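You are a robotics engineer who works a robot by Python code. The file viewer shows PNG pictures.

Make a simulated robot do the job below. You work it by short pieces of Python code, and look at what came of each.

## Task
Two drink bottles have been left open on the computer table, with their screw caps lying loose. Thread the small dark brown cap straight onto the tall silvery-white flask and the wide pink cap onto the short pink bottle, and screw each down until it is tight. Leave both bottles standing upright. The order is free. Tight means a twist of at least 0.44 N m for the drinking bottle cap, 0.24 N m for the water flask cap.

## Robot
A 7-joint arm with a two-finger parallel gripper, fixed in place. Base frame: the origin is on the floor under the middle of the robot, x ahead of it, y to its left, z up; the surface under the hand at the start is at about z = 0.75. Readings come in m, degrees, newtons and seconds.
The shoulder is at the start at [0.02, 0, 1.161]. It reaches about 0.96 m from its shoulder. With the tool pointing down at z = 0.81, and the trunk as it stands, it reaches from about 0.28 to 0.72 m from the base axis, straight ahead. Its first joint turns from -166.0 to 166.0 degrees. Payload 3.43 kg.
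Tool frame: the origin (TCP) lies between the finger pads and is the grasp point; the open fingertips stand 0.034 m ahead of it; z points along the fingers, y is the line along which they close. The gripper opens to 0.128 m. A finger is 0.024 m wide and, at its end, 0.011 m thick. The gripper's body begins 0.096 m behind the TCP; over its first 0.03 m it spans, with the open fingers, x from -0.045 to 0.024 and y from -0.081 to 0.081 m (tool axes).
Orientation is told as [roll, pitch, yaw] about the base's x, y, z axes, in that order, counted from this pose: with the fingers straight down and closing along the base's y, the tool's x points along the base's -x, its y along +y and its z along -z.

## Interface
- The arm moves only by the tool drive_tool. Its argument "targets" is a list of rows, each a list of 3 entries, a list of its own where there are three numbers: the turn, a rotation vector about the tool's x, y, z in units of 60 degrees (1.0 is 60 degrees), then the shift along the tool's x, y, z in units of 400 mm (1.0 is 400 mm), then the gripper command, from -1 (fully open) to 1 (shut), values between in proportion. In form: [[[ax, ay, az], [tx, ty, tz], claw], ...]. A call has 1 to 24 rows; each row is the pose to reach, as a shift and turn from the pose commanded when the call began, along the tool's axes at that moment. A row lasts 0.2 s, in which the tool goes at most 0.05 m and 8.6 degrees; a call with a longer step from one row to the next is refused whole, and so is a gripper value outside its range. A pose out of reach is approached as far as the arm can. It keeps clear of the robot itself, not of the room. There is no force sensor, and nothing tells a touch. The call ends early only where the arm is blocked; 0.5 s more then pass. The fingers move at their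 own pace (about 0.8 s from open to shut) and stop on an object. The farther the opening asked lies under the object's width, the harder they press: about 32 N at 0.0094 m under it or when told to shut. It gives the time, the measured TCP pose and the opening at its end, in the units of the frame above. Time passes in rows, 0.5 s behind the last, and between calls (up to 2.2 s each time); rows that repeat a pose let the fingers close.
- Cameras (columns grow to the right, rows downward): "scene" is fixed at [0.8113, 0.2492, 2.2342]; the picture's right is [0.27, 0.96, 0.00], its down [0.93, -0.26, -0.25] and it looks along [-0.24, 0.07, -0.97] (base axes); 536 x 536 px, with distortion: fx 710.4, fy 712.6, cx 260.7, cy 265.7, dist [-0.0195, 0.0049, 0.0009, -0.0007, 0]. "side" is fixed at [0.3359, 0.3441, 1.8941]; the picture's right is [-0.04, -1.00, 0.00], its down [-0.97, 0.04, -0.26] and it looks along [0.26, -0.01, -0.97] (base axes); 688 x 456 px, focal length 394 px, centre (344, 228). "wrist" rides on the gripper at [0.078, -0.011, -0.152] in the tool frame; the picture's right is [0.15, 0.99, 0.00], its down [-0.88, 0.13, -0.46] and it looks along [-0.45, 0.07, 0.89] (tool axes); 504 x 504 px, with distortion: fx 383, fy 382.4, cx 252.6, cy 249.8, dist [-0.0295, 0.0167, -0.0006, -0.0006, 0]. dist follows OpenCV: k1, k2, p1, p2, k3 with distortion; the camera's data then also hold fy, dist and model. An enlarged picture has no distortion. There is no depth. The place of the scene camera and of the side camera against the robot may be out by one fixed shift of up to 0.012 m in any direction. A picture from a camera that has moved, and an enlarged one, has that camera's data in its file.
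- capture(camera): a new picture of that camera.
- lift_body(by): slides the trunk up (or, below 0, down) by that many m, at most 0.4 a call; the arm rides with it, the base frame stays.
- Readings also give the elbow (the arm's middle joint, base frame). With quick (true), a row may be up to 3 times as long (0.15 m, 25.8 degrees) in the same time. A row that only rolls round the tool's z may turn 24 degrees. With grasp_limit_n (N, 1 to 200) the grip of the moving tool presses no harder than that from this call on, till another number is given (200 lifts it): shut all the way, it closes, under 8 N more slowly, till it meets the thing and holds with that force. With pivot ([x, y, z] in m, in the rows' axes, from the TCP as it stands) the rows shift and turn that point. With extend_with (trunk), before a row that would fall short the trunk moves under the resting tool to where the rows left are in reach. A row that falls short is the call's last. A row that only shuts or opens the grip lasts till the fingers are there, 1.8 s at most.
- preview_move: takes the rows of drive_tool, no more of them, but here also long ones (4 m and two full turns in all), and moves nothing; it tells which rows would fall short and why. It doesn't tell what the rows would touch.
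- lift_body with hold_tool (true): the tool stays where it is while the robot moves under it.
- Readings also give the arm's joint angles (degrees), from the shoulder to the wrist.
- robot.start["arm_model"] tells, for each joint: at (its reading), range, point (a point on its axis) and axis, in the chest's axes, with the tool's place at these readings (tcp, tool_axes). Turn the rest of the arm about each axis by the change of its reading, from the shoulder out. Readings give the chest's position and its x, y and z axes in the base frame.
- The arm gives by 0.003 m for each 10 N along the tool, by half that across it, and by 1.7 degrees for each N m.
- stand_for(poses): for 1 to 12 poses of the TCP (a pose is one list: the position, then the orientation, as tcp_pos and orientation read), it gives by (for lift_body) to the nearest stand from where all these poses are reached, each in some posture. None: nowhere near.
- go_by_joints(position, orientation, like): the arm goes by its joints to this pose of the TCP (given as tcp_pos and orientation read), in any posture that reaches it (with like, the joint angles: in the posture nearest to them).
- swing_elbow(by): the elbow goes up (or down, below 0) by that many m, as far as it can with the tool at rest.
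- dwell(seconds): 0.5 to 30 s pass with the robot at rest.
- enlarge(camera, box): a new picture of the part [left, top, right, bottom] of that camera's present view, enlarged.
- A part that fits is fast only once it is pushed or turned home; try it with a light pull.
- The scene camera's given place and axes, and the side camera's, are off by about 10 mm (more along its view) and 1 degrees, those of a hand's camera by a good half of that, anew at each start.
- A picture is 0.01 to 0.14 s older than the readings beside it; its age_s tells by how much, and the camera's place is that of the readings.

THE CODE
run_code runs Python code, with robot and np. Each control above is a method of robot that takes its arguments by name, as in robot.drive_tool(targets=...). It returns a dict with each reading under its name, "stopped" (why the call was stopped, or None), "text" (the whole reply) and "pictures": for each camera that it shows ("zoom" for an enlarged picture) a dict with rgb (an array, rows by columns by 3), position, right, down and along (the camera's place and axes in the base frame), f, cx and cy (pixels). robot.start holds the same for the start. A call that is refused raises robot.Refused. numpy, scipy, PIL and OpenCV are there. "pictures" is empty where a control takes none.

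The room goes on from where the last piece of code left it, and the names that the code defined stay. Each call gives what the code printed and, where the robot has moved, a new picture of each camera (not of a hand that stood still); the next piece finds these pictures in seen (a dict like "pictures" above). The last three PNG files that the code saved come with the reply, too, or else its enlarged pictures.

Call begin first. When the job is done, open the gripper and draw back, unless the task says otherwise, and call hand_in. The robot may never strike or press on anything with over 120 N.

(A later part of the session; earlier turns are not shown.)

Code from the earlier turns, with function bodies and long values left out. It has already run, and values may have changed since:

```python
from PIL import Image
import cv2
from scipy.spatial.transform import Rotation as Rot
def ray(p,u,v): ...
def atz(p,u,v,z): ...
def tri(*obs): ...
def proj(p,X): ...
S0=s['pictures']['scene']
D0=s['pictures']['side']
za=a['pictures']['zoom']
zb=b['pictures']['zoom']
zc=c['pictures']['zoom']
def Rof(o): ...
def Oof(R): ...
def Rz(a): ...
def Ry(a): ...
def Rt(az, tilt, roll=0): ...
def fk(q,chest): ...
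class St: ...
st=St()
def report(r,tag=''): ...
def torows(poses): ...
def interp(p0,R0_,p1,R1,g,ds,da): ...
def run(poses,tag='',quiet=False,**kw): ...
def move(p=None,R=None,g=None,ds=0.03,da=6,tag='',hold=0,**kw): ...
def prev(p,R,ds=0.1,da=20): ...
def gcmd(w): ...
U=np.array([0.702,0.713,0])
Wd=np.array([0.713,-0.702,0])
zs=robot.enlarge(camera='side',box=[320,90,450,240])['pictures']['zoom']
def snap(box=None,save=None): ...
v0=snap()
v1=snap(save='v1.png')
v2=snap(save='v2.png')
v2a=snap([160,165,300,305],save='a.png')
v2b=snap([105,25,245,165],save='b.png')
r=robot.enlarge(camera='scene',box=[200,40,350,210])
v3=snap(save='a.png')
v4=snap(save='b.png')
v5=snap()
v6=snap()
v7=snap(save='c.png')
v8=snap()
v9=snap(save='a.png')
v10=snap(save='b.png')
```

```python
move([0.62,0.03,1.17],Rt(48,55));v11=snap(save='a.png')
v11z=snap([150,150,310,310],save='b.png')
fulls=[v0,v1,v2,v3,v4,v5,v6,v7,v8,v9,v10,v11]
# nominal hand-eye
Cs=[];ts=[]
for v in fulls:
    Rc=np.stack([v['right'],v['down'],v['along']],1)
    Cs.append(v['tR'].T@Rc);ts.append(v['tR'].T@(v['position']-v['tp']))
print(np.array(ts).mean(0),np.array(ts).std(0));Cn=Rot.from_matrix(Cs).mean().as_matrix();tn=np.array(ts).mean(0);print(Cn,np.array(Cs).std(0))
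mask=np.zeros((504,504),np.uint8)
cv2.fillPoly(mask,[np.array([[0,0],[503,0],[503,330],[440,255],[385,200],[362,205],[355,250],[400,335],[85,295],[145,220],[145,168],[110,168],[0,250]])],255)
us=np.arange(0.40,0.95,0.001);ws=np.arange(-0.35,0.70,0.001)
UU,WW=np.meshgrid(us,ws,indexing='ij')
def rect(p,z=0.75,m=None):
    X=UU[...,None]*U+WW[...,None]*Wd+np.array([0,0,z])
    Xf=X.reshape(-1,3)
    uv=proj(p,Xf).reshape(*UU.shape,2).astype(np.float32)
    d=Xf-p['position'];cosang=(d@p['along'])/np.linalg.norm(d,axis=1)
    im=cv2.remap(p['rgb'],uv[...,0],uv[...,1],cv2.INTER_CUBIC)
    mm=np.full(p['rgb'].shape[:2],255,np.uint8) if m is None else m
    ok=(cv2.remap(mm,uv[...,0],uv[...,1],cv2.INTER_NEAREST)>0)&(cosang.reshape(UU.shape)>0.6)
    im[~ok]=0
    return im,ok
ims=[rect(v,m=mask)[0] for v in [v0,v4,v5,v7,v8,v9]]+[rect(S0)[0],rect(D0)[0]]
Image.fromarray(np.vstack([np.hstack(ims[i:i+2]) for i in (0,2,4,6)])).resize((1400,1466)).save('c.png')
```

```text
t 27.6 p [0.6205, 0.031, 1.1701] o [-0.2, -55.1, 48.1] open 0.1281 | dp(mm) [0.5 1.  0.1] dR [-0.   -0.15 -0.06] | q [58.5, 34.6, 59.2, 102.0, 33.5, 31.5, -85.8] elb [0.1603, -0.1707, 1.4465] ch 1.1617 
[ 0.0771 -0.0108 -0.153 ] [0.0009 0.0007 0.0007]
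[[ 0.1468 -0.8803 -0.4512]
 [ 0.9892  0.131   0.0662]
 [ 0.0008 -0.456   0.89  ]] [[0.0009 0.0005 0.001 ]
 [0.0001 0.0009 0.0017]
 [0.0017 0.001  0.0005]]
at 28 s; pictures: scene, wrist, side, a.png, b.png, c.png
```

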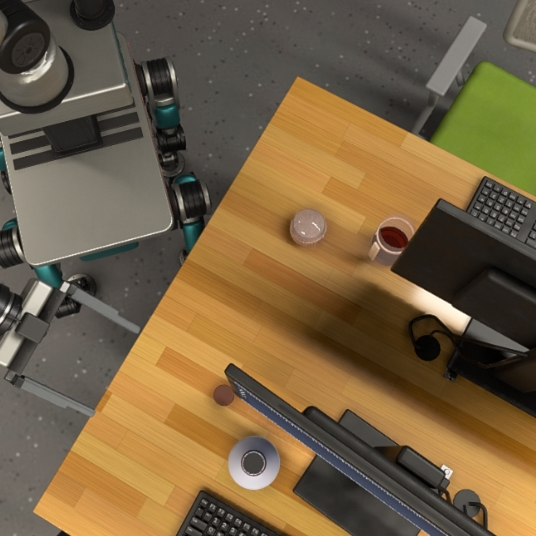

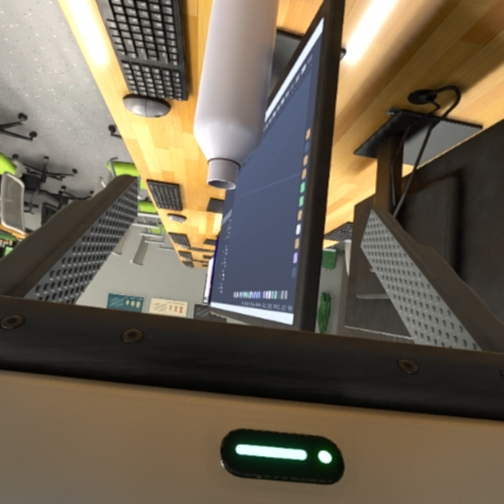

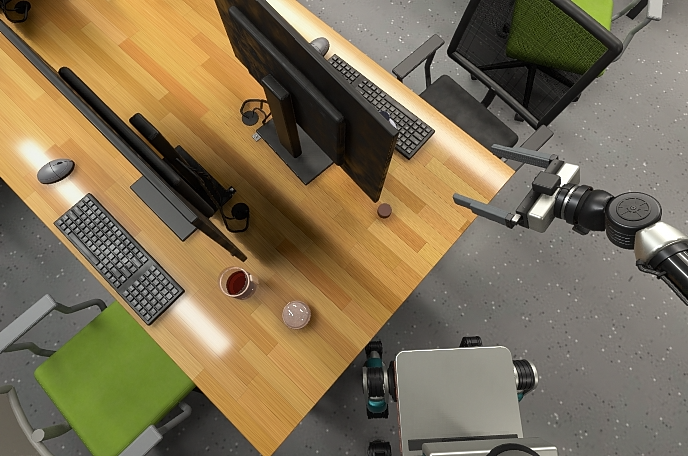

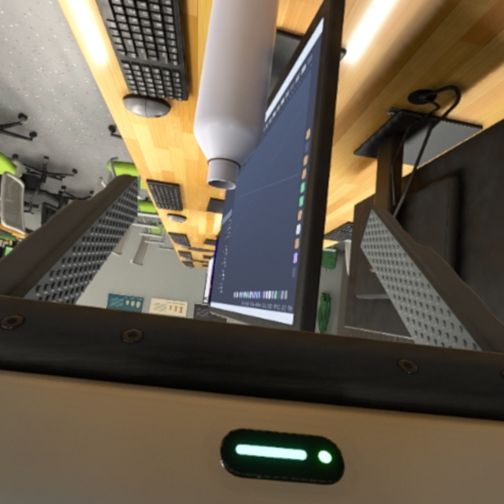

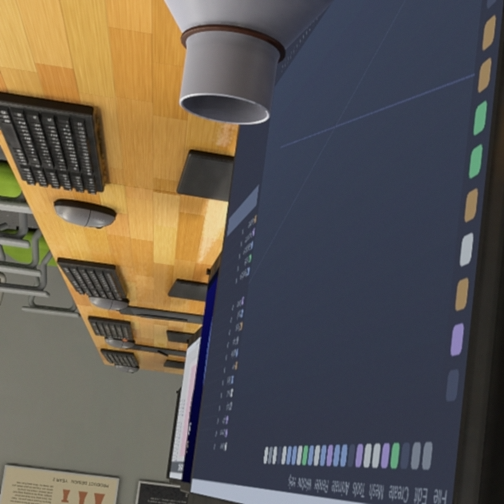

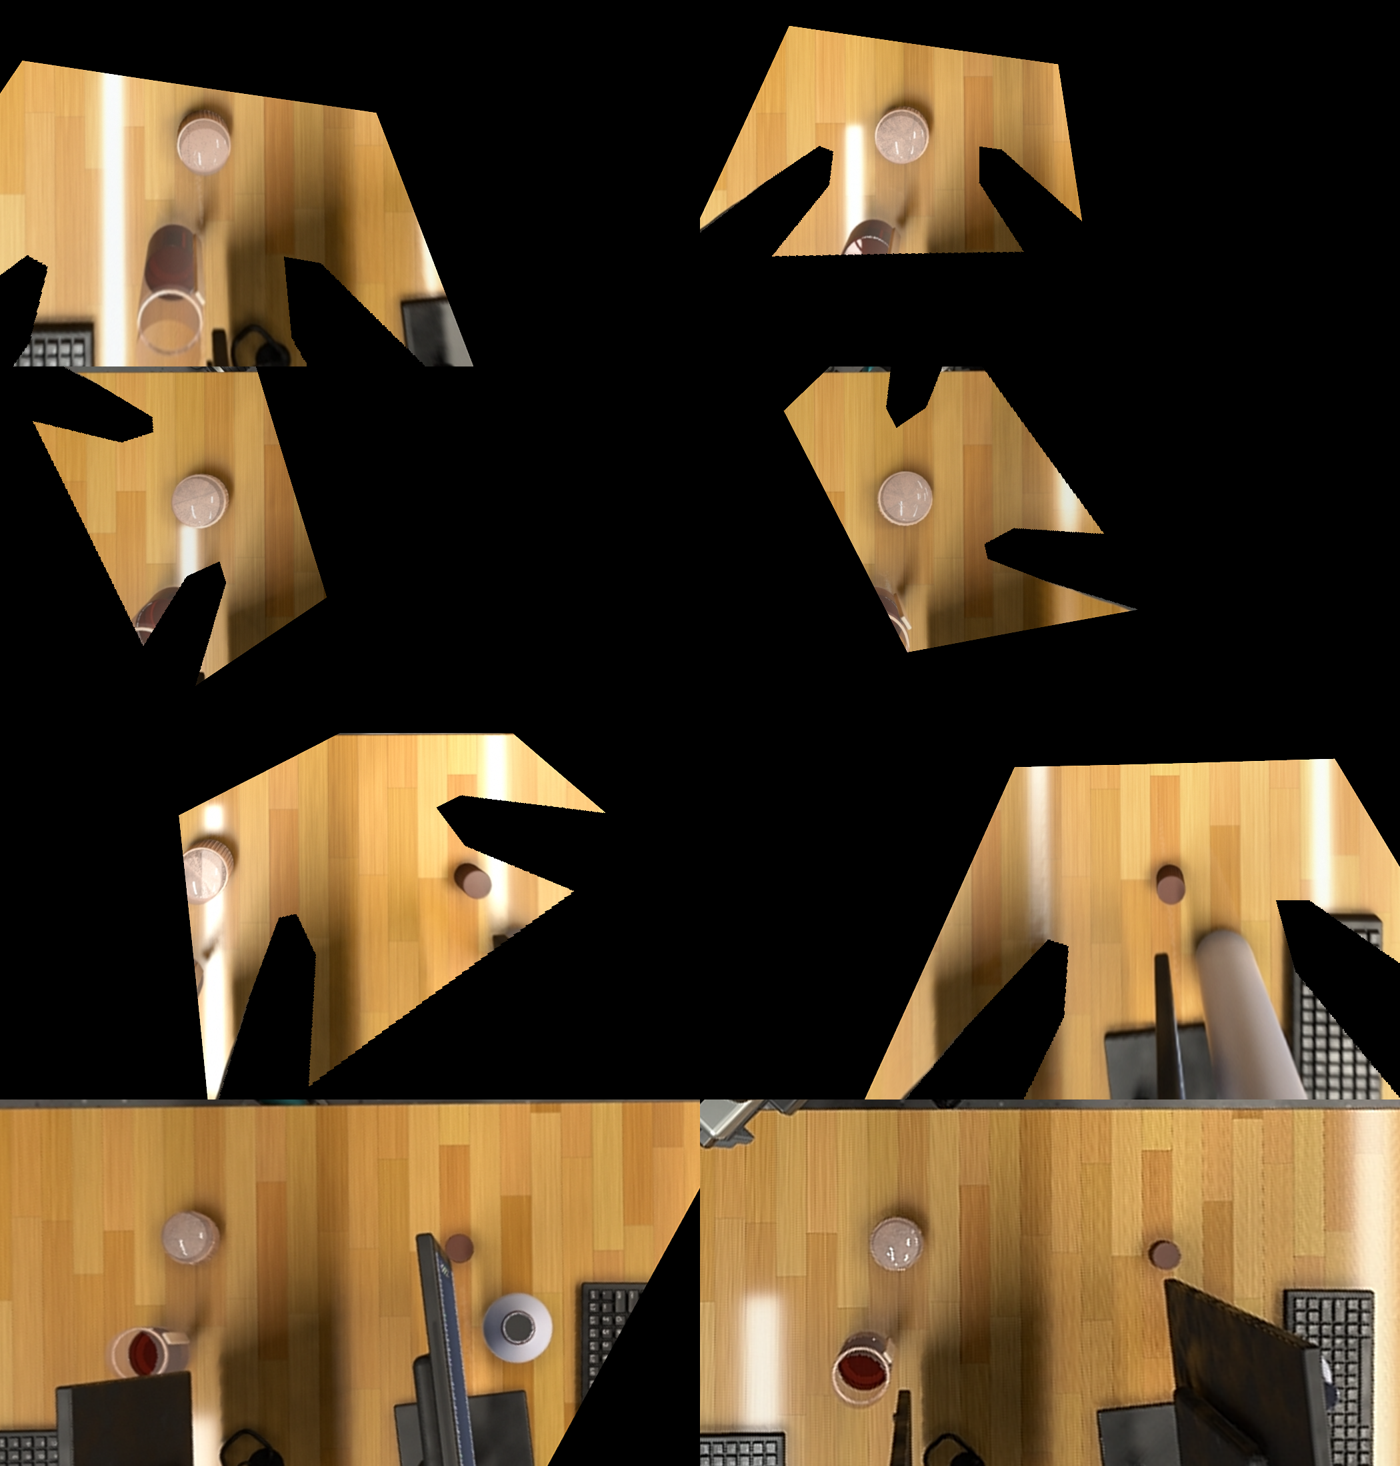

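```python
from scipy.optimize import least_squares
Sz=robot.enlarge(camera='scene',box=[130,100,420,390])['pictures']['zoom']
Sz2=robot.enlarge(camera='scene',box=[80,260,330,510])['pictures']['zoom']
Dz=robot.enlarge(camera='side',box=[170,190,470,390])['pictures']['zoom']
cams=[(v,'w',mask) for v in [v0,v1,v2,v3,v4,v5,v6,v7,v8,v9,v10]]+[(Sz,'s',None),(Sz2,'s',None),(Dz,'d',None)]
corr={'w':np.zeros(6),'s':np.zeros(6),'d':np.zeros(6)};ZT=0.75
def fix(p,k='w',c=None):
    c=corr[k] if c is None else c
    Rc=np.stack([p['right'],p['down'],p['along']],1)
    u_,_,vt=np.linalg.svd(Rc);Rc=u_@vt
    q=dict(p);q['position']=p['position']+Rc@c[:3];R2=Rc@Rot.from_rotvec(c[3:]).as_matrix()
    q['right'],q['down'],q['along']=R2.T
    return q
objs=[((0.388,0.472),0.045,0.82),((0.477,0.626),0.05,0.90),((0.682,0.21),0.03,0.79),((0.823,0.233),0.055,1.08)]
def objmask(p,m):
    m=np.full(p['rgb'].shape[:2],255,np.uint8) if m is None else m.copy()
    th=np.linspace(0,2*np.pi,24)
    for (x,y),r,zt in objs:
        P=np.array([[x+r*np.cos(t),y+r*np.sin(t),z] for t in th for z in (0.75,zt)])
        d=P-p['position']
        if ((d@p['along'])/np.linalg.norm(d,axis=1)).min()<0.3: continue
        cv2.fillConvexPoly(m,cv2.convexHull(proj(p,P).astype(np.int32)),0)
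    hsv=cv2.cvtColor(p['rgb'],cv2.COLOR_RGB2HSV)
    m[(hsv[...,1]<70)|(hsv[...,2]<60)]=0
    return cv2.erode(m,np.ones((3,3),np.uint8))
def feat(im):
    g=np.log(im[...,2].astype(np.float32)+30)+np.log(im[...,1].astype(np.float32)+30)
    return cv2.GaussianBlur(g,(0,0),1.0)-cv2.GaussianBlur(g,(0,0),4)
def matchall(sr):
    RI=[]
    for p,k,m in cams:
        q=fix(p,k);im,ok=rect(q,ZT,objmask(q,m));im2,_=rect(q,ZT);RI.append((feat(im2),ok,q))
    M=[];h=16
    for i in range(len(cams)):
        f,ok,q=RI[i];oke=cv2.erode(ok.astype(np.uint8),np.ones((2*h+7,2*h+7),np.uint8))
        pts=cv2.goodFeaturesToTrack(f,60,0.03,18,mask=oke,blockSize=11)
        if pts is None: continue
        for x,y in pts[:,0].astype(int):
            if min(x,y)<h+sr or y+h+sr>=f.shape[0] or x+h+sr>=f.shape[1]: continue
            T=f[y-h:y+h+1,x-h:x+h+1]
            for j in range(len(cams)):
                if j==i or (cams[i][1]==cams[j][1]!='w'): continue
                f2,ok2,q2=RI[j]
                if not ok2[y-h:y+h+1,x-h:x+h+1].all(): continue
                c=cv2.matchTemplate(f2[y-h-sr:y+h+sr+1,x-h-sr:x+h+sr+1],T,cv2.TM_CCOEFF_NORMED)
                _,mx,_,(bx,by)=cv2.minMaxLoc(c)
                if mx<0.75 or min(bx,by)<1 or max(bx,by)>2*sr-1: continue
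                cy=c[by-1,bx]-2*mx+c[by+1,bx];cx=c[by,bx-1]-2*mx+c[by,bx+1]
                if cy>-0.015 or cx>-0.015: continue
                dx=bx-sr-0.5*(c[by,bx+1]-c[by,bx-1])/cx;dy=by-sr-0.5*(c[by+1,bx]-c[by-1,bx])/cy
                X1=(us[0]+y*.001)*U+(ws[0]+x*.001)*Wd+[0,0,ZT];X2=X1+dy*.001*U+dx*.001*Wd
                M.append((i,j,proj(q,X1)[0],proj(q2,X2)[0]))
    return M
def camdir(p,uv):
    q=dict(p);q['right'],q['down'],q['along']=np.eye(3);return ray(q,*uv)[1]
def solve(M):
    global ZT
    I=np.array([m[0] for m in M]);J=np.array([m[1] for m in M])
    d1=np.array([camdir(cams[m[0]][0],m[2]) for m in M]);d2=np.array([camdir(cams[m[1]][0],m[3]) for m in M])
    def res(x):
        cc={'w':x[:6],'s':x[6:12],'d':x[12:18]};z=x[18]
        qs=[fix(p,k,cc[k]) for p,k,_ in cams]
        O=np.array([q['position'] for q in qs]);Rs=np.array([np.stack([q['right'],q['down'],q['along']],1) for q in qs])
        def hit(I,d):
            D=np.einsum('nij,nj->ni',Rs[I],d);return (O[I]+D*((z-O[I][:,2])/D[:,2])[:,None])[:,:2]
        e=(hit(I,d1)-hit(J,d2)).ravel()/0.001
        pr=np.r_[x[:3]/.005,x[3:6]/.01,x[6:9]/.012,x[9:12]/.02,x[12:15]/.012,x[15:18]/.02,(z-.75)/.01]
        return np.r_[e,pr]
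    x0=np.r_[corr['w'],corr['s'],corr['d'],ZT]
    r=least_squares(res,x0,loss='soft_l1',x_scale=0.005)
    x=r.x;corr['w'],corr['s'],corr['d'],ZT=x[:6],x[6:12],x[12:18],x[18]
    e=r.fun[:2*len(M)];print(len(M),'med',np.median(abs(e)),'p90',np.percentile(abs(e),90),corr,ZT)
    return I,J,e.reshape(-1,2)
for sr in (22,6,4):
    M=matchall(sr);I,J,e=solve(M)
for i in range(len(cams)):
    ee=np.vstack([e[I==i],-e[J==i]]);print(i,len(ee),np.median(ee,0) if len(ee) else '')
```

```text
737 med 0.45273708726079054 p90 1.188233999300159 {'w': array([-0.0006,  0.0069, -0.0146,  0.0027,  0.0008,  0.0012]), 's': array([-0.0103,  0.0015, -0.0096, -0.0035, -0.0034, -0.0044]), 'd': array([ 0.0007,  0.0005, -0.01  ,  0.0006,  0.0138,  0.0002])} 0.7525304688689375
853 med 0.46681233647305476 p90 1.2319168338832953 {'w': array([-0.0007,  0.0068, -0.0146,  0.0026,  0.001 ,  0.0015]), 's': array([-0.0082, -0.0005, -0.0101, -0.0047, -0.0048, -0.0041]), 'd': array([-0.0018,  0.0011, -0.01  ,  0.001 ,  0.0159, -0.    ])} 0.7524785867964076
845 med 0.47952402710199626 p90 1.2177541384197688 {'w': array([-0.0006,  0.0067, -0.0145,  0.0025,  0.0008,  0.0015]), 's': array([-0.0086, -0.0007, -0.0101, -0.0049, -0.0045, -0.0042]), 'd': array([-0.0013,  0.0014, -0.0101,  0.0013,  0.0155,  0.0001])} 0.7524401451607508
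0 158 [0.0948 0.0568]
1 84 [ 0.526  -0.6511]
2 51 [0.0697 0.4119]
3 157 [-0.7798 -0.49  ]
4 124 [-0.6652 -0.2629]
5 81 [-0.1512  1.2968]
6 81 [0.4509 0.7342]
7 99 [-0.1357  0.3401]
8 132 [ 1.0933 -0.6195]
9 96 [-0.1671  0.6137]
10 52 [-0.2884 -0.8431]
11 229 [ 0.0069 -0.0237]
12 92 [0.0626 0.0318]
13 254 [0.008  0.0171]
at 28 s; pictures: 044_zoom.png, 045_zoom.png, 046_zoom.png
```

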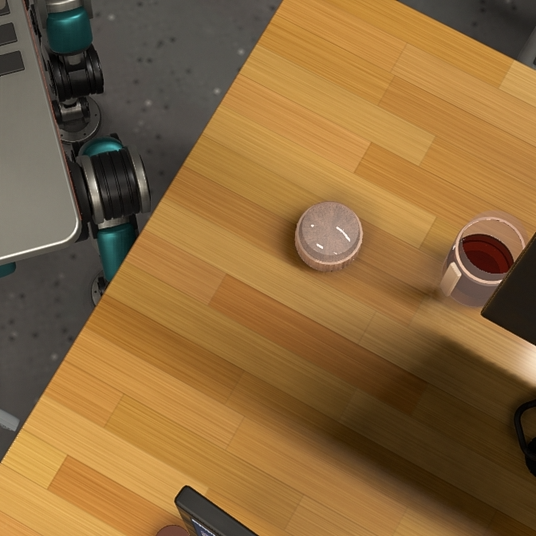

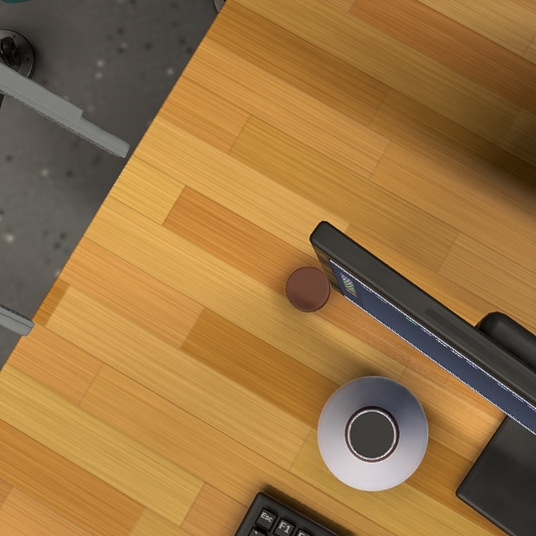

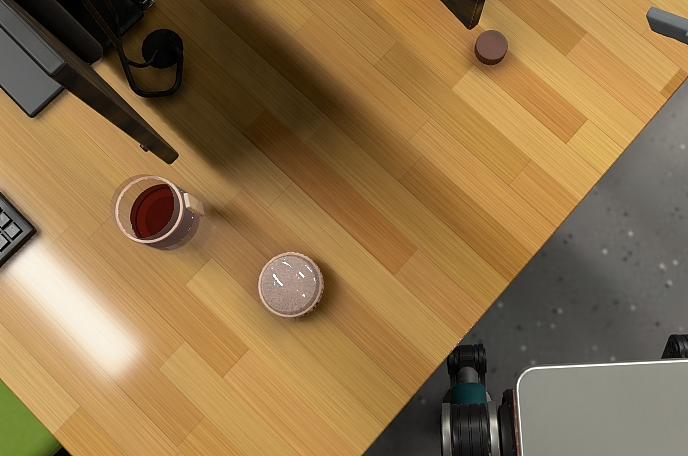

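```python
from PIL import ImageDraw
def overlay(p,curves,scale=1,crop=None):
    im=Image.fromarray(p['rgb']).resize((p['rgb'].shape[1]*scale,p['rgb'].shape[0]*scale),Image.BICUBIC);d=ImageDraw.Draw(im)
    for C,col in curves:
        uv=(proj(p,C)+0.5)*scale-0.5
        d.line([tuple(x) for x in uv],fill=col,width=1)
    return im if crop is None else im.crop([c*scale for c in crop])
def circ(x,y,z,r,n=60):
    t=np.linspace(0,2*np.pi,n);return np.stack([x+r*np.cos(t),y+r*np.sin(t),z+0*t],1)
def toolcam(p):
    # camera in tool frame with mean nominal hand-eye
    q=dict(p);q['position']=tn.copy();q['right'],q['down'],q['along']=Cn.T;return q
def fingers(w):
    out=[]
    for sg in (-1,1):
        y=sg*w/2
        out.append(np.array([[.012,y,-0.03],[.012,y,.034],[-.012,y,.034],[-.012,y,-0.03]]))
        out.append(np.array([[.012,y,.034],[.012,y+sg*.011,.034],[.012,y+sg*.011,0.0]]))
    return out
vz=snap([90,110,410,430])
q=fix(toolcam(vz));q0=toolcam(vz)
im=Image.fromarray(vz['rgb']).resize((1512,1512),Image.BICUBIC);d=ImageDraw.Draw(im)
for qq,col in((q,'lime'),(q0,'red')):
    for C in fingers(0.128): d.line([tuple(x) for x in (proj(qq,C)+.5)*3],fill=col)
im.crop((0,200,1512,900)).save('a.png')
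print(q['position'],vz.keys())
```

```text
[ 0.0776 -0.0115 -0.169 ] dict_keys(['position', 'right', 'down', 'along', 'f', 'cx', 'cy', 'age_s', 'rgb', 'tp', 'tR'])
at 28 s; pictures: a.png
```

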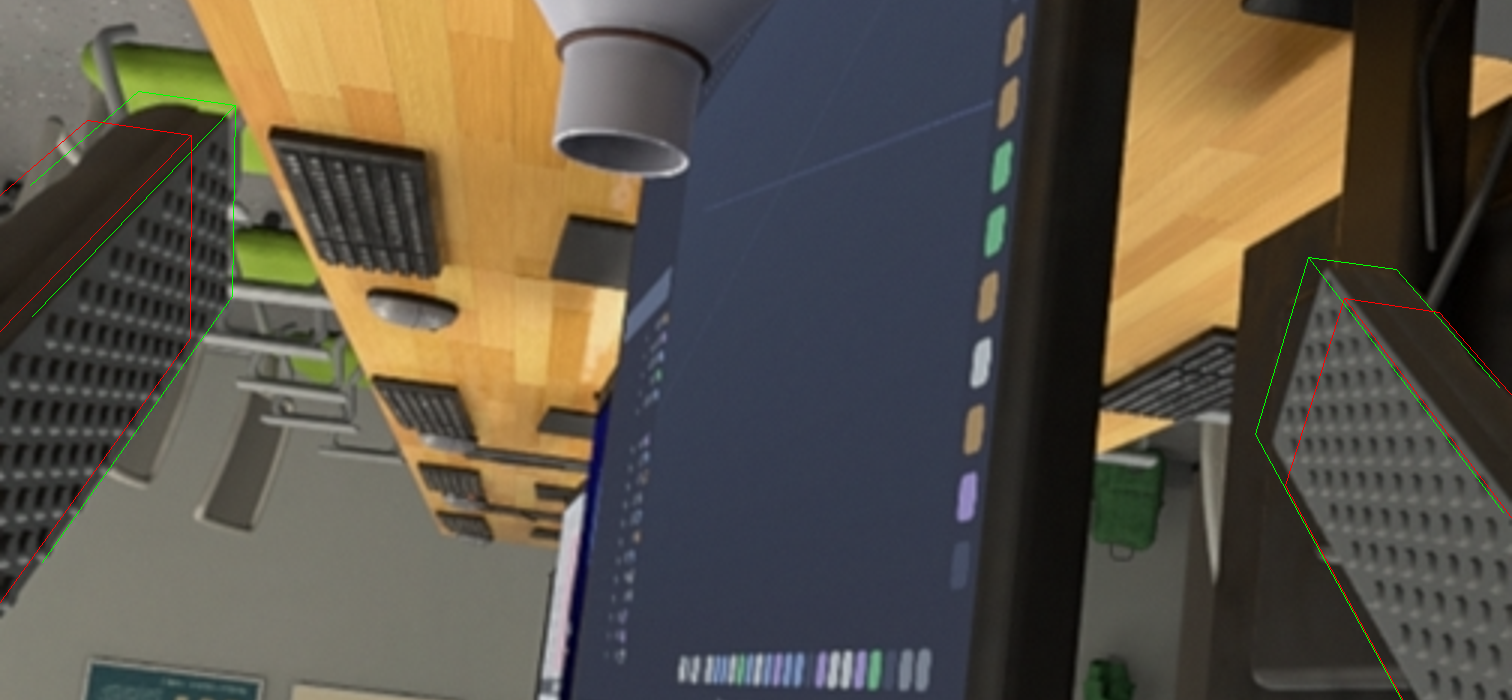

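```python
ftX=np.array([[.0115,-.064,.034],[-.0115,-.064,.034],[.0115,.064,.034],[-.0115,.064,.034]])
ftuv=np.array([[231,312],[233,492],[1326,472],[1273,638]])/3-.5
def solve(M):
    global ZT
    I=np.array([m[0] for m in M]);J=np.array([m[1] for m in M])
    d1=np.array([camdir(cams[m[0]][0],m[2]) for m in M]);d2=np.array([camdir(cams[m[1]][0],m[3]) for m in M])
    nv=11
    def res(x):
        cc={'w':x[:6],'s':x[6:12],'d':x[12:18]};z=x[18];dv=x[19:].reshape(nv,6)
        qs=[fix(p,k,cc[k]+(dv[i] if k=='w' else 0)) for i,(p,k,_) in enumerate(cams)]
        O=np.array([q['position'] for q in qs]);Rs=np.array([np.stack([q['right'],q['down'],q['along']],1) for q in qs])
        def hit(I,d):
            D=np.einsum('nij,nj->ni',Rs[I],d);return (O[I]+D*((z-O[I][:,2])/D[:,2])[:,None])[:,:2]
        e=(hit(I,d1)-hit(J,d2)).ravel()/0.0005
        ft=(proj(fix(q0,'w',cc['w']),ftX)-ftuv).ravel()/1.5
        pr=np.r_[x[:3]/.008,x[3:6]/.01,x[6:9]/.012,x[9:12]/.02,x[12:15]/.012,x[15:18]/.02,(z-.75)/.01,(dv/np.array([.0006]*3+[.001]*3)).ravel(),ft]
        return np.r_[e,pr]
    x0=np.r_[corr['w'],corr['s'],corr['d'],ZT,np.zeros(nv*6)]
    r=least_squares(res,x0,loss='soft_l1',x_scale=0.005,f_scale=1.5)
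    x=r.x;corr['w'],corr['s'],corr['d'],ZT=x[:6],x[6:12],x[12:18],x[18]
    e=r.fun[:2*len(M)]/2;print(len(M),'med',np.median(abs(e)),'p90',np.percentile(abs(e),90),corr,ZT,r.fun[-8:]*1.5);print(x[19:].reshape(nv,6)*1000)
solve(M)
print(fix(q0)['position'])
def fitcirc(obs,x0):
    # obs: list of (cam,[(u,v)..]) ; horizontal circle
    def res(x):
        return np.concatenate([[np.linalg.norm(atz(p,u,v,x[2])[:2]-x[:2])-x[3] for u,v in pts] for p,pts in obs])
    r=least_squares(res,x0);return r.x,np.abs(r.fun).max()
ZA,ZB,ZC=fix(za,'s'),fix(zb,'s'),fix(zc,'d')
print('pink ring',fitcirc([(fix(v2a),[(109,368),(358,392),(215,342),(250,415)]),(ZC,[(137,145),(275,143),(205,77),(208,212)]),(ZA,[(356,267),(420,208),(423,330)])],[.477,.626,.86,.035]))
print('pink cap band top',fitcirc([(fix(v2b),[(54,240),(428,340),(250,170),(150,163),(380,238)]),(ZC,[(422,298),(552,296),(488,231),(485,362)]),(ZA,[(67,245),(189,240),(127,293)])],[.388,.47,.79,.036]))
print('flask mouth',fitcirc([(fix(v11z),[(180,101),(270,117),(225,96),(228,123)]),(ZB,[(200,394),(287,394),(243,350),(243,437)])],[.823,.233,1.07,.018]))
print('flask ring',fitcirc([(fix(v11z),[(181,39),(285,55),(232,25)]),(ZB,[(195,394),(292,394),(243,343),(243,444)])],[.823,.233,1.04,.02]))
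print('flask body',[ (atz(ZB,146,393,z)-atz(ZB,343,393,z)) for z in (.98,)],atz(ZB,244.5,393,.98))
print('brown top',fitcirc([(ZB,[(89,133),(167,133),(128,94),(128,171)]),(fix(v9),[(242,158),(273,159),(257,172)]),(fix(v10),[(303,62),(341,63),(322,77)]),(fix(zs,'d'),[(321,365),(365,365),(343,344)])],[.68,.21,.78,.02]))
print('mon2 bottom',tri((fix(v9),268,211),(fix(v10),328,128),(fix(zs,'d'),316,341)))
print('mon2 top',tri((ZB,146,29),(fix(zs,'d'),378,137)))
print('mon1 bottom',tri((fix(v0),205,224),(fix(v1),176,274),(ZA,404,383),(ZC,255,46)))
```

```text
845 med 0.06826981795259035 p90 0.23371840711279873 {'w': array([-0.0008,  0.0065, -0.013 ,  0.0044,  0.0004,  0.0032]), 's': array([-0.0094,  0.0056, -0.006 , -0.0011, -0.0037, -0.002 ]), 'd': array([ 0.0001, -0.001 , -0.0066, -0.0013,  0.0144,  0.0022])} 0.7509441977928968 [ 0.7969  0.3587 -0.5349  1.9827 -4.1418 -2.686  -3.6212 -1.0247]
[[ 0.3624  0.0892 -0.2889 -0.4934 -0.2244 -0.5164]
 [ 0.1717  0.3207 -0.7478  0.0401  0.6533  1.0141]
 [-0.095  -0.79   -0.3767 -0.1019 -0.2518  0.934 ]
 [-0.1562  1.1097 -0.6028 -0.8177  0.2813 -0.6321]
 [-0.186   0.5676  1.3138 -0.9517 -0.5892 -0.4007]
 [-0.0224 -0.4576 -0.4092  0.6591  0.7996 -0.2867]
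 [-0.4246  0.1754 -0.0103 -0.1821  0.1933  0.1585]
 [ 0.694   0.1741  0.8394 -0.4598  0.2633 -0.2029]
 [ 1.0708 -0.1687 -0.0515  0.8758  0.587   0.5825]
 [ 0.9628 -0.5898  0.2056  0.1377 -1.0647 -0.8952]
 [ 0.0061  0.1324 -0.002   1.4133  0.3392  0.9486]]
[ 0.0771 -0.0116 -0.1675]
pink ring (array([0.4776, 0.613 , 0.8568, 0.0395]), np.float64(0.002286152414244305))
pink cap band top (array([0.3877, 0.4595, 0.7824, 0.0391]), np.float64(0.0010269546165548801))
flask mouth (array([0.8274, 0.2195, 1.0616, 0.0177]), np.float64(0.0005321794720725241))
flask ring (array([0.8276, 0.2192, 1.0348, 0.0208]), np.float64(0.0003822915825355856))
flask body [array([-0.0238, -0.0847,  0.    ])] [0.8283 0.2186 0.98  ]
brown top (array([0.6846, 0.1915, 0.7758, 0.0207]), np.float64(0.0013795162661996568))
mon2 bottom (array([0.6904, 0.2224, 0.8405]), [0.0022, 0.0008, 0.003])
mon2 top (array([0.6903, 0.2212, 1.2283]), [0.001, 0.001])
mon1 bottom (array([0.5384, 0.5886, 0.8401]), [0.0013, 0.0021, 0.0039, 0.0015])
at 28 s; pictures: none, as the robot has not moved
```

```python
def sil(p,u,v,c):
    # silhouette point -> radius and height about vertical axis c
    o,d=ray(p,u,v);t=((np.array(c)-o[:2])@d[:2])/(d[:2]@d[:2]);X=o+t*d
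    return np.round([np.linalg.norm(X[:2]-c)*np.sign(d[0]*(X[1]-c[1])-d[1]*(X[0]-c[0])),X[2]],4)
cb=(0.4776,0.613)
for uv in [(388,110),(375,250),(360,390),(348,440),(343,490),(109,368),(110,410),(104,460),(140,72),(95,330),(170,70),(132,330)]: print(uv,sil(fix(v2a),*uv,cb))
cc=(0.3877,0.4595)
for uv in [(54,240),(88,95),(428,340),(446,210),(66,335),(388,410)]: print(uv,sil(fix(v2b),*uv,cc))
A=overlay(fix(v2),[(circ(*cb,z,r),col) for z,r,col in[(.751,.037,'lime'),(.857,.0385,'cyan'),(.887,.0355,'red')]]+[(circ(*cc,z,r),col) for z,r,col in[(.751,.039,'lime'),(.7824,.039,'cyan'),(.80,.034,'red')]],4,(100,20,300,320))
B=overlay(fix(v1),[(circ(*cb,z,r),col) for z,r,col in[(.751,.037,'lime'),(.857,.0385,'cyan'),(.887,.0355,'red')]]+[(circ(*cc,z,r),col) for z,r,col in[(.751,.039,'lime'),(.7824,.039,'cyan'),(.80,.034,'red')]],4,(120,40,300,340))
im=Image.new('RGB',(1520,1200));im.paste(A,(0,0));im.paste(B,(800,0));im.save('a.png')
```

```text
(388, 110) [0.0404 0.7591]
(375, 250) [0.0406 0.8089]
(360, 390) [0.0401 0.8554]
(348, 440) [0.038  0.8714]
(343, 490) [0.0379 0.8869]
(109, 368) [-0.0374  0.8581]
(110, 410) [-0.0351  0.871 ]
(104, 460) [-0.0346  0.8863]
(140, 72) [-0.0423  0.7579]
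(95, 330) [-0.0434  0.847 ]
(170, 70) [-0.0328  0.7548]
(132, 330) [-0.0322  0.845 ]
(54, 240) [-0.038   0.7843]
(88, 95) [-0.0386  0.7479]
(428, 340) [0.0394 0.7826]
(446, 210) [0.0391 0.7482]
(66, 335) [-0.0317  0.8035]
(388, 410) [0.0333 0.8008]
at 28 s; pictures: a.png
```

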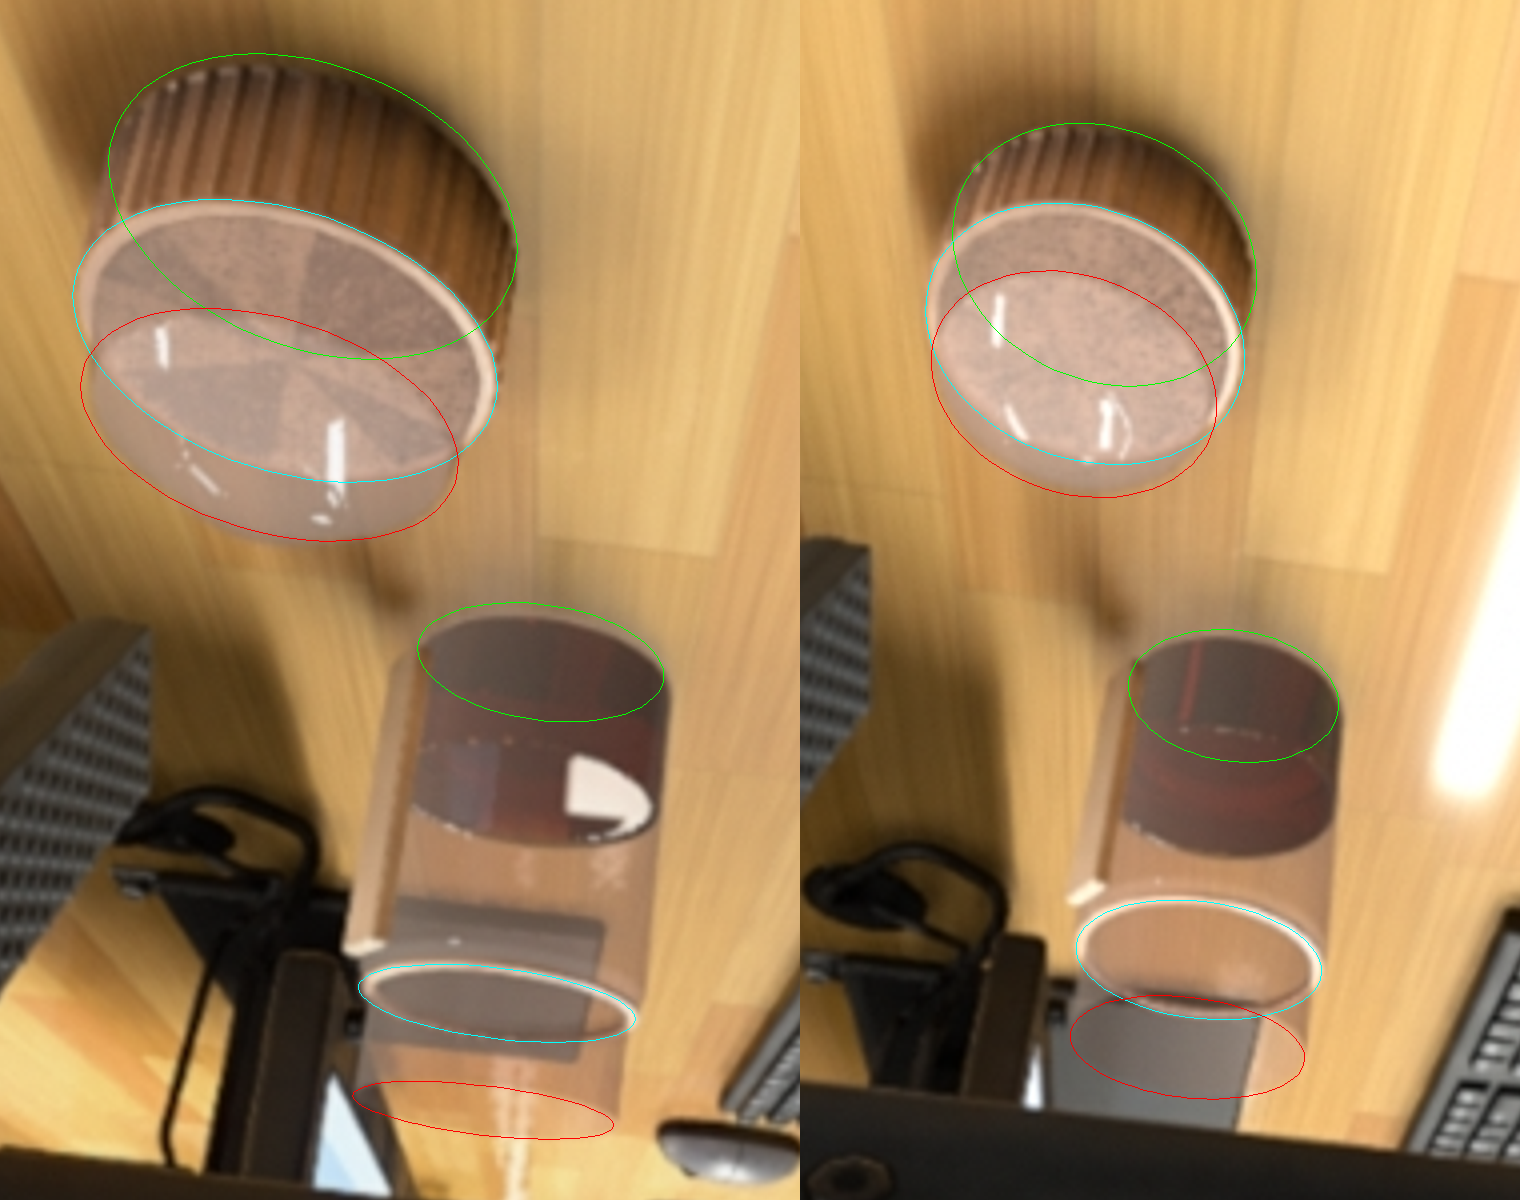

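```python
z1=robot.enlarge(camera='side',box=[210,240,285,310])['pictures']['zoom']
z2=robot.enlarge(camera='scene',box=[355,205,435,285])['pictures']['zoom']
cb=np.array([0.4770,0.6137])
X,e=tri((fix(v2a),113,331),(ZA,352,297),(ZC,283,127),(fix(v7),450,27));print(X,e,np.degrees(np.arctan2(*(X[:2]-cb)[::-1])),np.linalg.norm(X[:2]-cb))
# top-down rectification at strap-top height
def top(p,c,z,half=0.1,n=600):
    xs=np.linspace(half,-half,n);X=np.stack(np.broadcast_arrays(c[0]+xs[:,None],c[1]+xs[None,:],z+0*xs[:,None]),-1)
    uv=proj(p,X.reshape(-1,3)).reshape(n,n,2).astype(np.float32)
    im=cv2.remap(p['rgb'],uv[...,0],uv[...,1],cv2.INTER_CUBIC);im=np.ascontiguousarray(im)
    for k in np.arange(-half,half+1e-6,0.02):
        j=int(round((half-k)/(2*half)*(n-1)));im[j,::6]=(0,255,0);im[::6,j]=(0,255,0)
    return im
Image.fromarray(np.hstack([top(fix(z1,'d'),cb,0.846),top(fix(z2,'s'),cb,0.846)])).save('a.png')
```

```text
[0.4849 0.5697 0.8528] [0.0013, 0.0015, 0.0015, 0.0017] -79.87109514961783 0.04470911995906306
at 28 s; pictures: a.png
```

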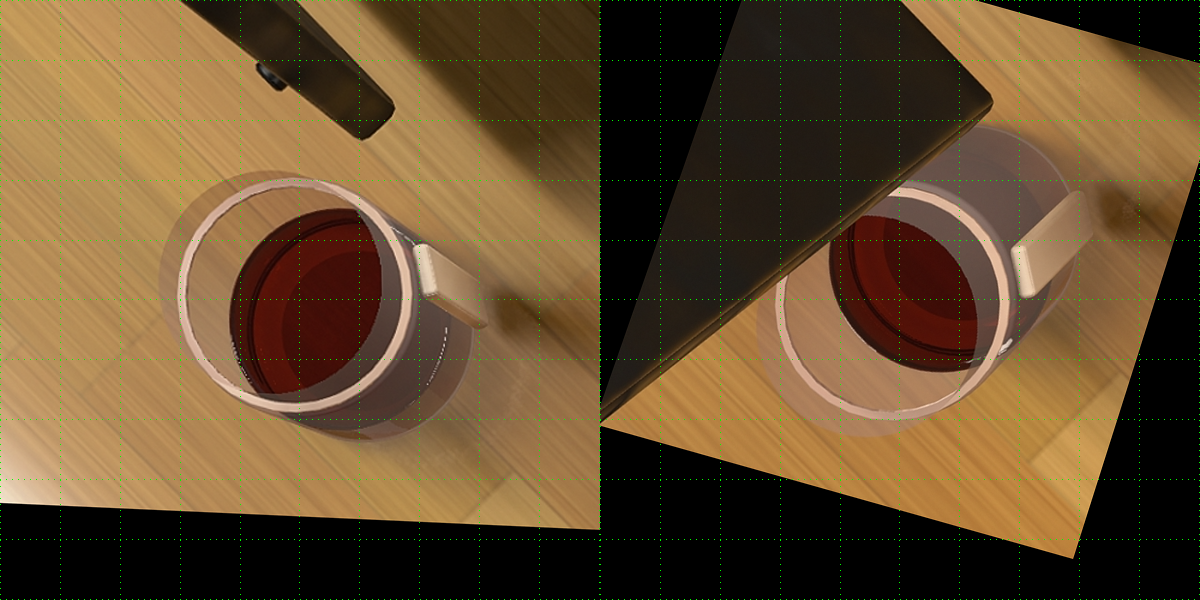

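```python
def dirv(az): return np.array([np.cos(np.radians(az)),np.sin(np.radians(az)),0])
bc=np.array([0.6846,0.1915,0]);Rb=Rt(50,33)
pg=bc-0.0125*dirv(50)+[0,0,0.790]
pre=pg-0.06*Rb[:,2]
print(pg,pre)
move([0.61,0.08,0.98],Rb,g=gcmd(0.07))
prev(pg,Rb)
move(pre,Rb,ds=0.025)
vb=snap([170,90,370,290])
q=fix(vb)
overlay(q,[(circ(*bc[:2],z,.0207),c) for z,c in((.751,'lime'),(.7765,'cyan'))],2).save('a.png')
```

```text
[0.6766 0.1819 0.79  ] [0.6556 0.1569 0.8403]
 t 29.6 p [0.6107, 0.0803, 0.9816] o [0.1, -33.0, 49.8] open 0.07 | dp(mm) [0.7 0.3 1.6] dR [ 0.05  0.06 -0.15] | q [26.6, 40.9, 31.9, 101.5, 16.5, 23.0, -69.1] elb [0.2606, -0.1013, 1.4131] ch 1.1617 
every row is in reach
 t 31.6 p [0.6558, 0.1576, 0.8425] o [0.0, -33.0, 50.0] open 0.07 | dp(mm) [0.2 0.7 2.2] dR [0. 0. 0.] | q [12.7, 61.5, 26.5, 88.1, 13.6, 12.7, -66.3] elb [0.3473, -0.0563, 1.3069] ch 1.1617
at 32 s; pictures: scene, wrist, side, a.png
```

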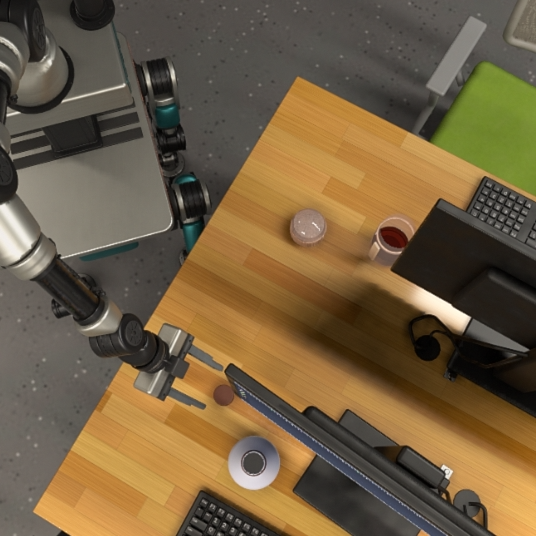

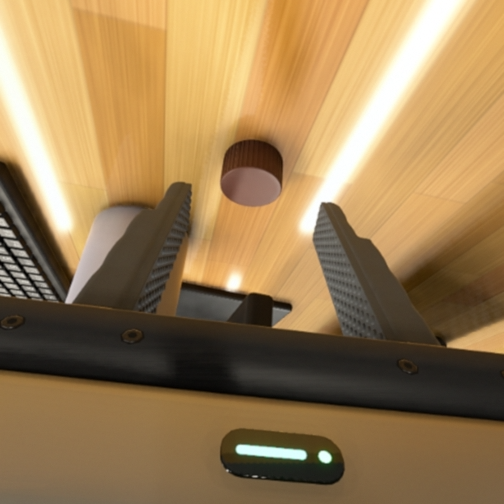

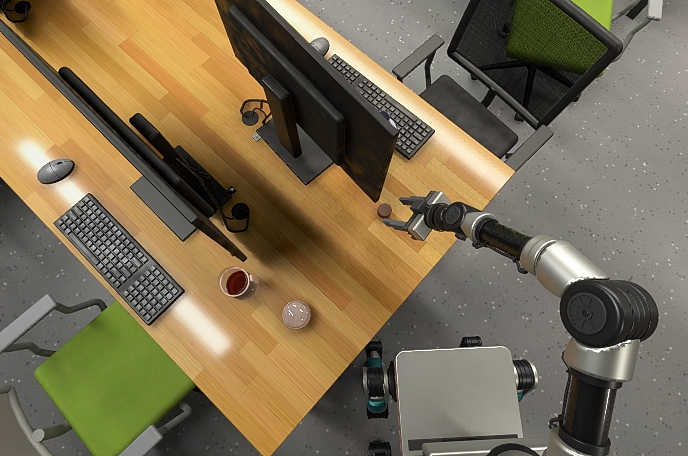

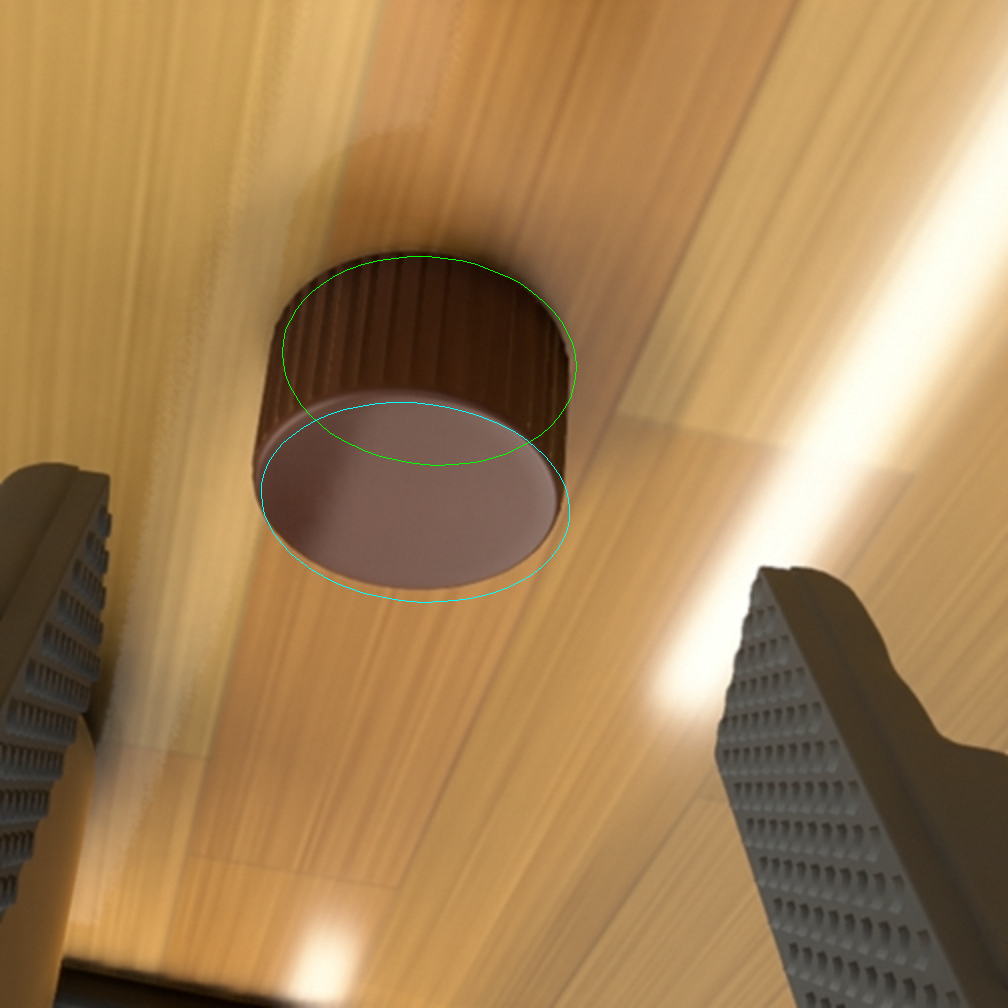

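```python
pg2=pg-0.0008*Rb[:,1]
move(pg2,Rb,ds=0.015,hold=1)
move(g=1.0,tag='shut')
vb2=snap([170,110,370,310],save='a.png')
move(pg2+[0,0,0.01],ds=0.01)
move(pg2-0.04*dirv(50)+[0,0,0.04],ds=0.02)
```

```text
t 33.2 p [0.6768, 0.1824, 0.7898] o [0.0, -32.9, 50.0] open 0.07 | dp(mm) [-0.4  1.  -0.2] dR [-0.08  0.06  0.  ] | q [7.9, 70.3, 24.7, 78.3, 12.8, 12.6, -65.4] elb [0.3697, -0.0317, 1.2513] ch 1.1617 
shut t 34.2 p [0.6769, 0.1824, 0.7898] o [0.0, -32.9, 50.0] open 0.0401 | dp(mm) [-0.3  1.  -0.2] dR [-0.08  0.06  0.  ] | q [8.0, 70.3, 24.7, 78.3, 12.8, 12.6, -65.4] elb [0.3678, -0.0361, 1.2539] ch 1.1617 
 t 34.9 p [0.6784, 0.1827, 0.8004] o [0.0, -32.9, 50.0] open 0.0401 | dp(mm) [1.2 1.3 0.4] dR [-0.08  0.06  0.  ] | q [7.9, 68.9, 24.6, 79.1, 12.9, 13.0, -64.9] elb [0.3665, -0.034, 1.2611] ch 1.1617 
 t 36.1 p [0.6519, 0.151, 0.8279] o [0.0, -32.9, 50.0] open 0.0401 | dp(mm) [ 0.4  0.2 -2.1] dR [-0.08  0.06  0.  ] | q [14.2, 63.0, 27.4, 88.6, 12.2, 11.4, -66.8] elb [0.3484, -0.0648, 1.2976] ch 1.1617
at 36 s; pictures: scene, wrist, side, a.png
```

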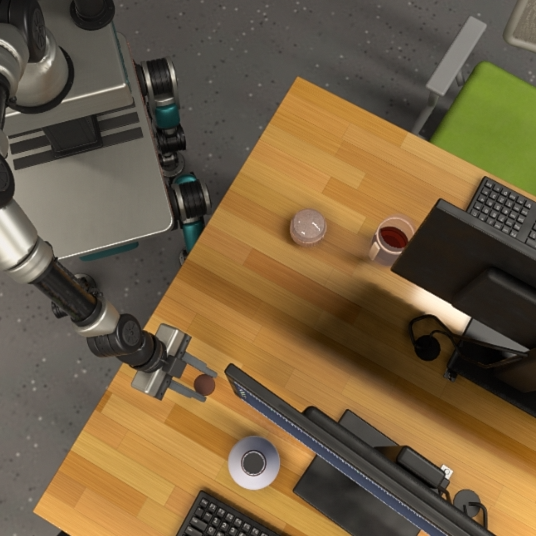

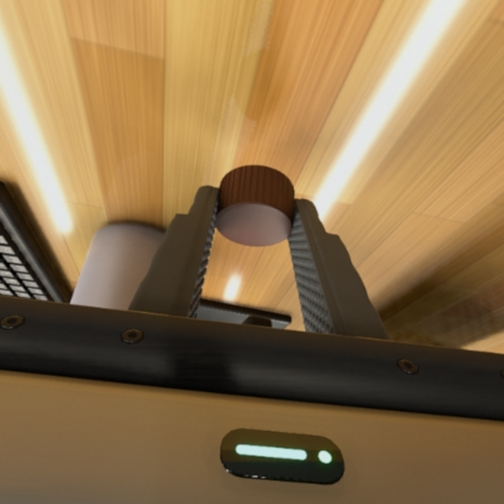

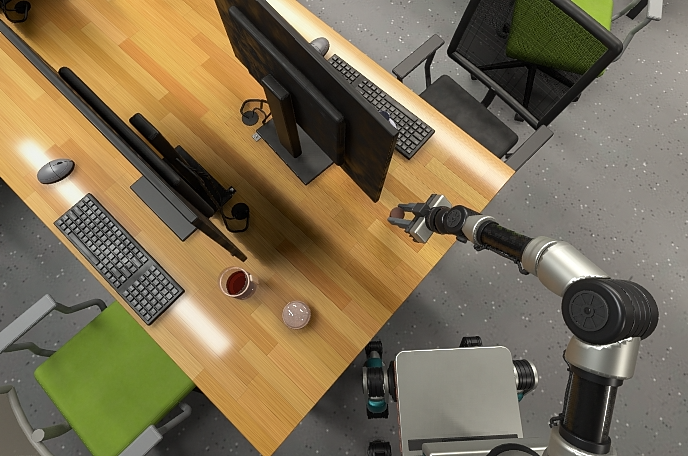

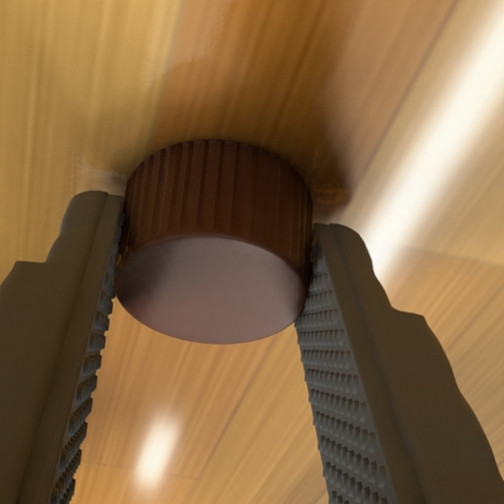

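```python
off=pg2-bc
bc2=np.array([0.590,0.092,0])
move(bc2+off+[0,0,0.03],ds=0.025)
move(bc2+off+[0,0,0.0],ds=0.008,hold=1)
move(g=gcmd(0.065),tag='open')
move(st.p+[0,0,0.07],ds=0.025)
```

```text
t 37.5 p [0.5826, 0.0823, 0.8198] o [0.0, -32.9, 50.0] open 0.0401 | dp(mm) [ 0.   0.4 -0.2] dR [-0.08  0.06  0.  ] | q [29.6, 61.2, 33.8, 104.3, 7.9, 4.2, -73.4] elb [0.3153, -0.1443, 1.3086] ch 1.1617 
 t 38.7 p [0.5827, 0.0825, 0.79] o [0.0, -32.9, 50.0] open 0.0401 | dp(mm) [0.1 0.6 0. ] dR [-0.08  0.06  0.  ] | q [29.2, 65.5, 33.3, 102.2, 6.6, 2.6, -74.2] elb [0.3264, -0.1472, 1.2822] ch 1.1617 
open t 39.3 p [0.5827, 0.0825, 0.7899] o [0.0, -32.9, 50.0] open 0.0652 | dp(mm) [ 0.1  0.6 -0.1] dR [-0.08  0.06  0.  ] | q [29.2, 65.5, 33.3, 102.2, 6.6, 2.5, -74.2] elb [0.3247, -0.149, 1.2831] ch 1.1617 
 t 40.5 p [0.5829, 0.0824, 0.8593] o [0.0, -32.9, 50.0] open 0.0652 | dp(mm) [ 0.3  0.5 -0.7] dR [-0.08  0.06  0.  ] | q [29.7, 55.5, 34.5, 106.2, 8.3, 7.0, -70.7] elb [0.3013, -0.1379, 1.3385] ch 1.1617
at 41 s; pictures: scene, wrist, side
```

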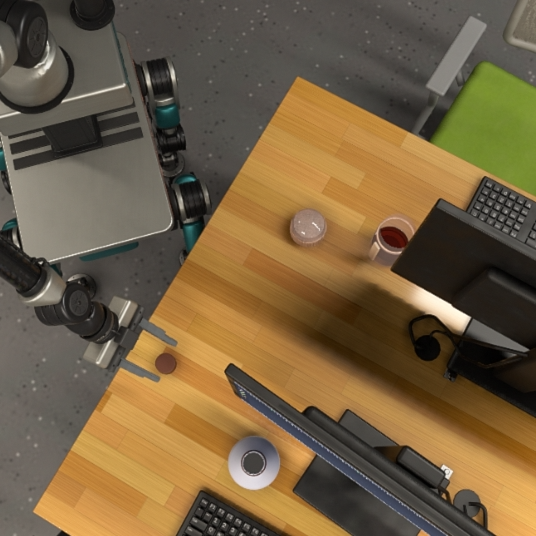

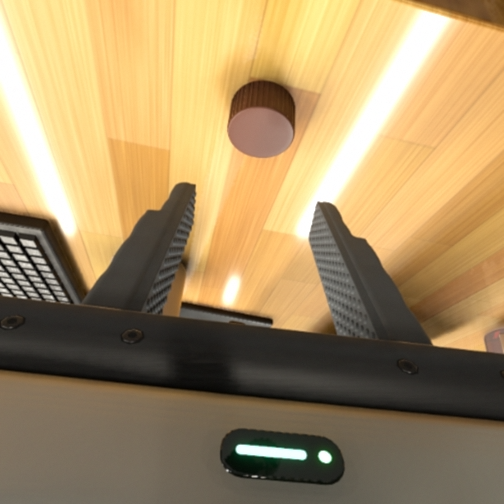

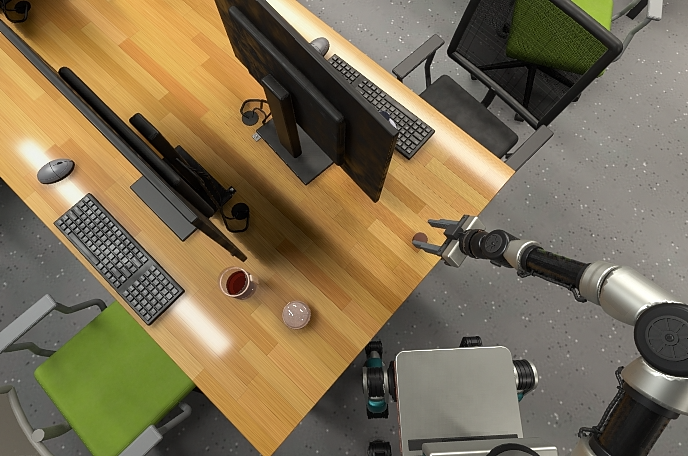

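```python
fc=np.array([0.8277,0.2190,0]);Rf=Rt(58,90);df=dirv(58)
pf=fc-0.008*df+[0,0,1.0505]
move([0.64,0.05,1.0],Rt(55,55),g=gcmd(0.07))
prev(pf-0.10*df,Rf)
move(pf-0.13*df,Rf)
prev(pf,Rf,ds=0.03)
vf=snap([170,80,370,280])
overlay(fix(vf),[(circ(*fc[:2],z,r),c) for z,r,c in((1.0616,.0177,'lime'),(1.035,.0208,'cyan'),(1.0,.044,'red'))],2).save('a.png')
```

```text
t 42.3 p [0.6411, 0.0507, 0.9996] o [-0.2, -54.7, 55.1] open 0.0703 | dp(mm) [ 1.1  0.7 -0.4] dR [-0.31  0.08 -0.06] | q [53.2, 62.2, 59.0, 98.9, 10.4, 21.0, -87.1] elb [0.2395, -0.2424, 1.3108] ch 1.162 
every row is in reach
 t 44.2 p [0.7552, 0.1018, 1.0502] o [30.9, -89.8, 27.2] open 0.0703 | dp(mm) [ 0.6 -0.2 -0.3] dR [-0.09  0.18  0.1 ] | q [45.1, 95.4, 80.6, 70.2, 14.1, 34.0, -109.1] elb [0.3004, -0.2295, 1.1171] ch 1.1575 
every row is in reach
at 44 s; pictures: scene, wrist, side, a.png
```

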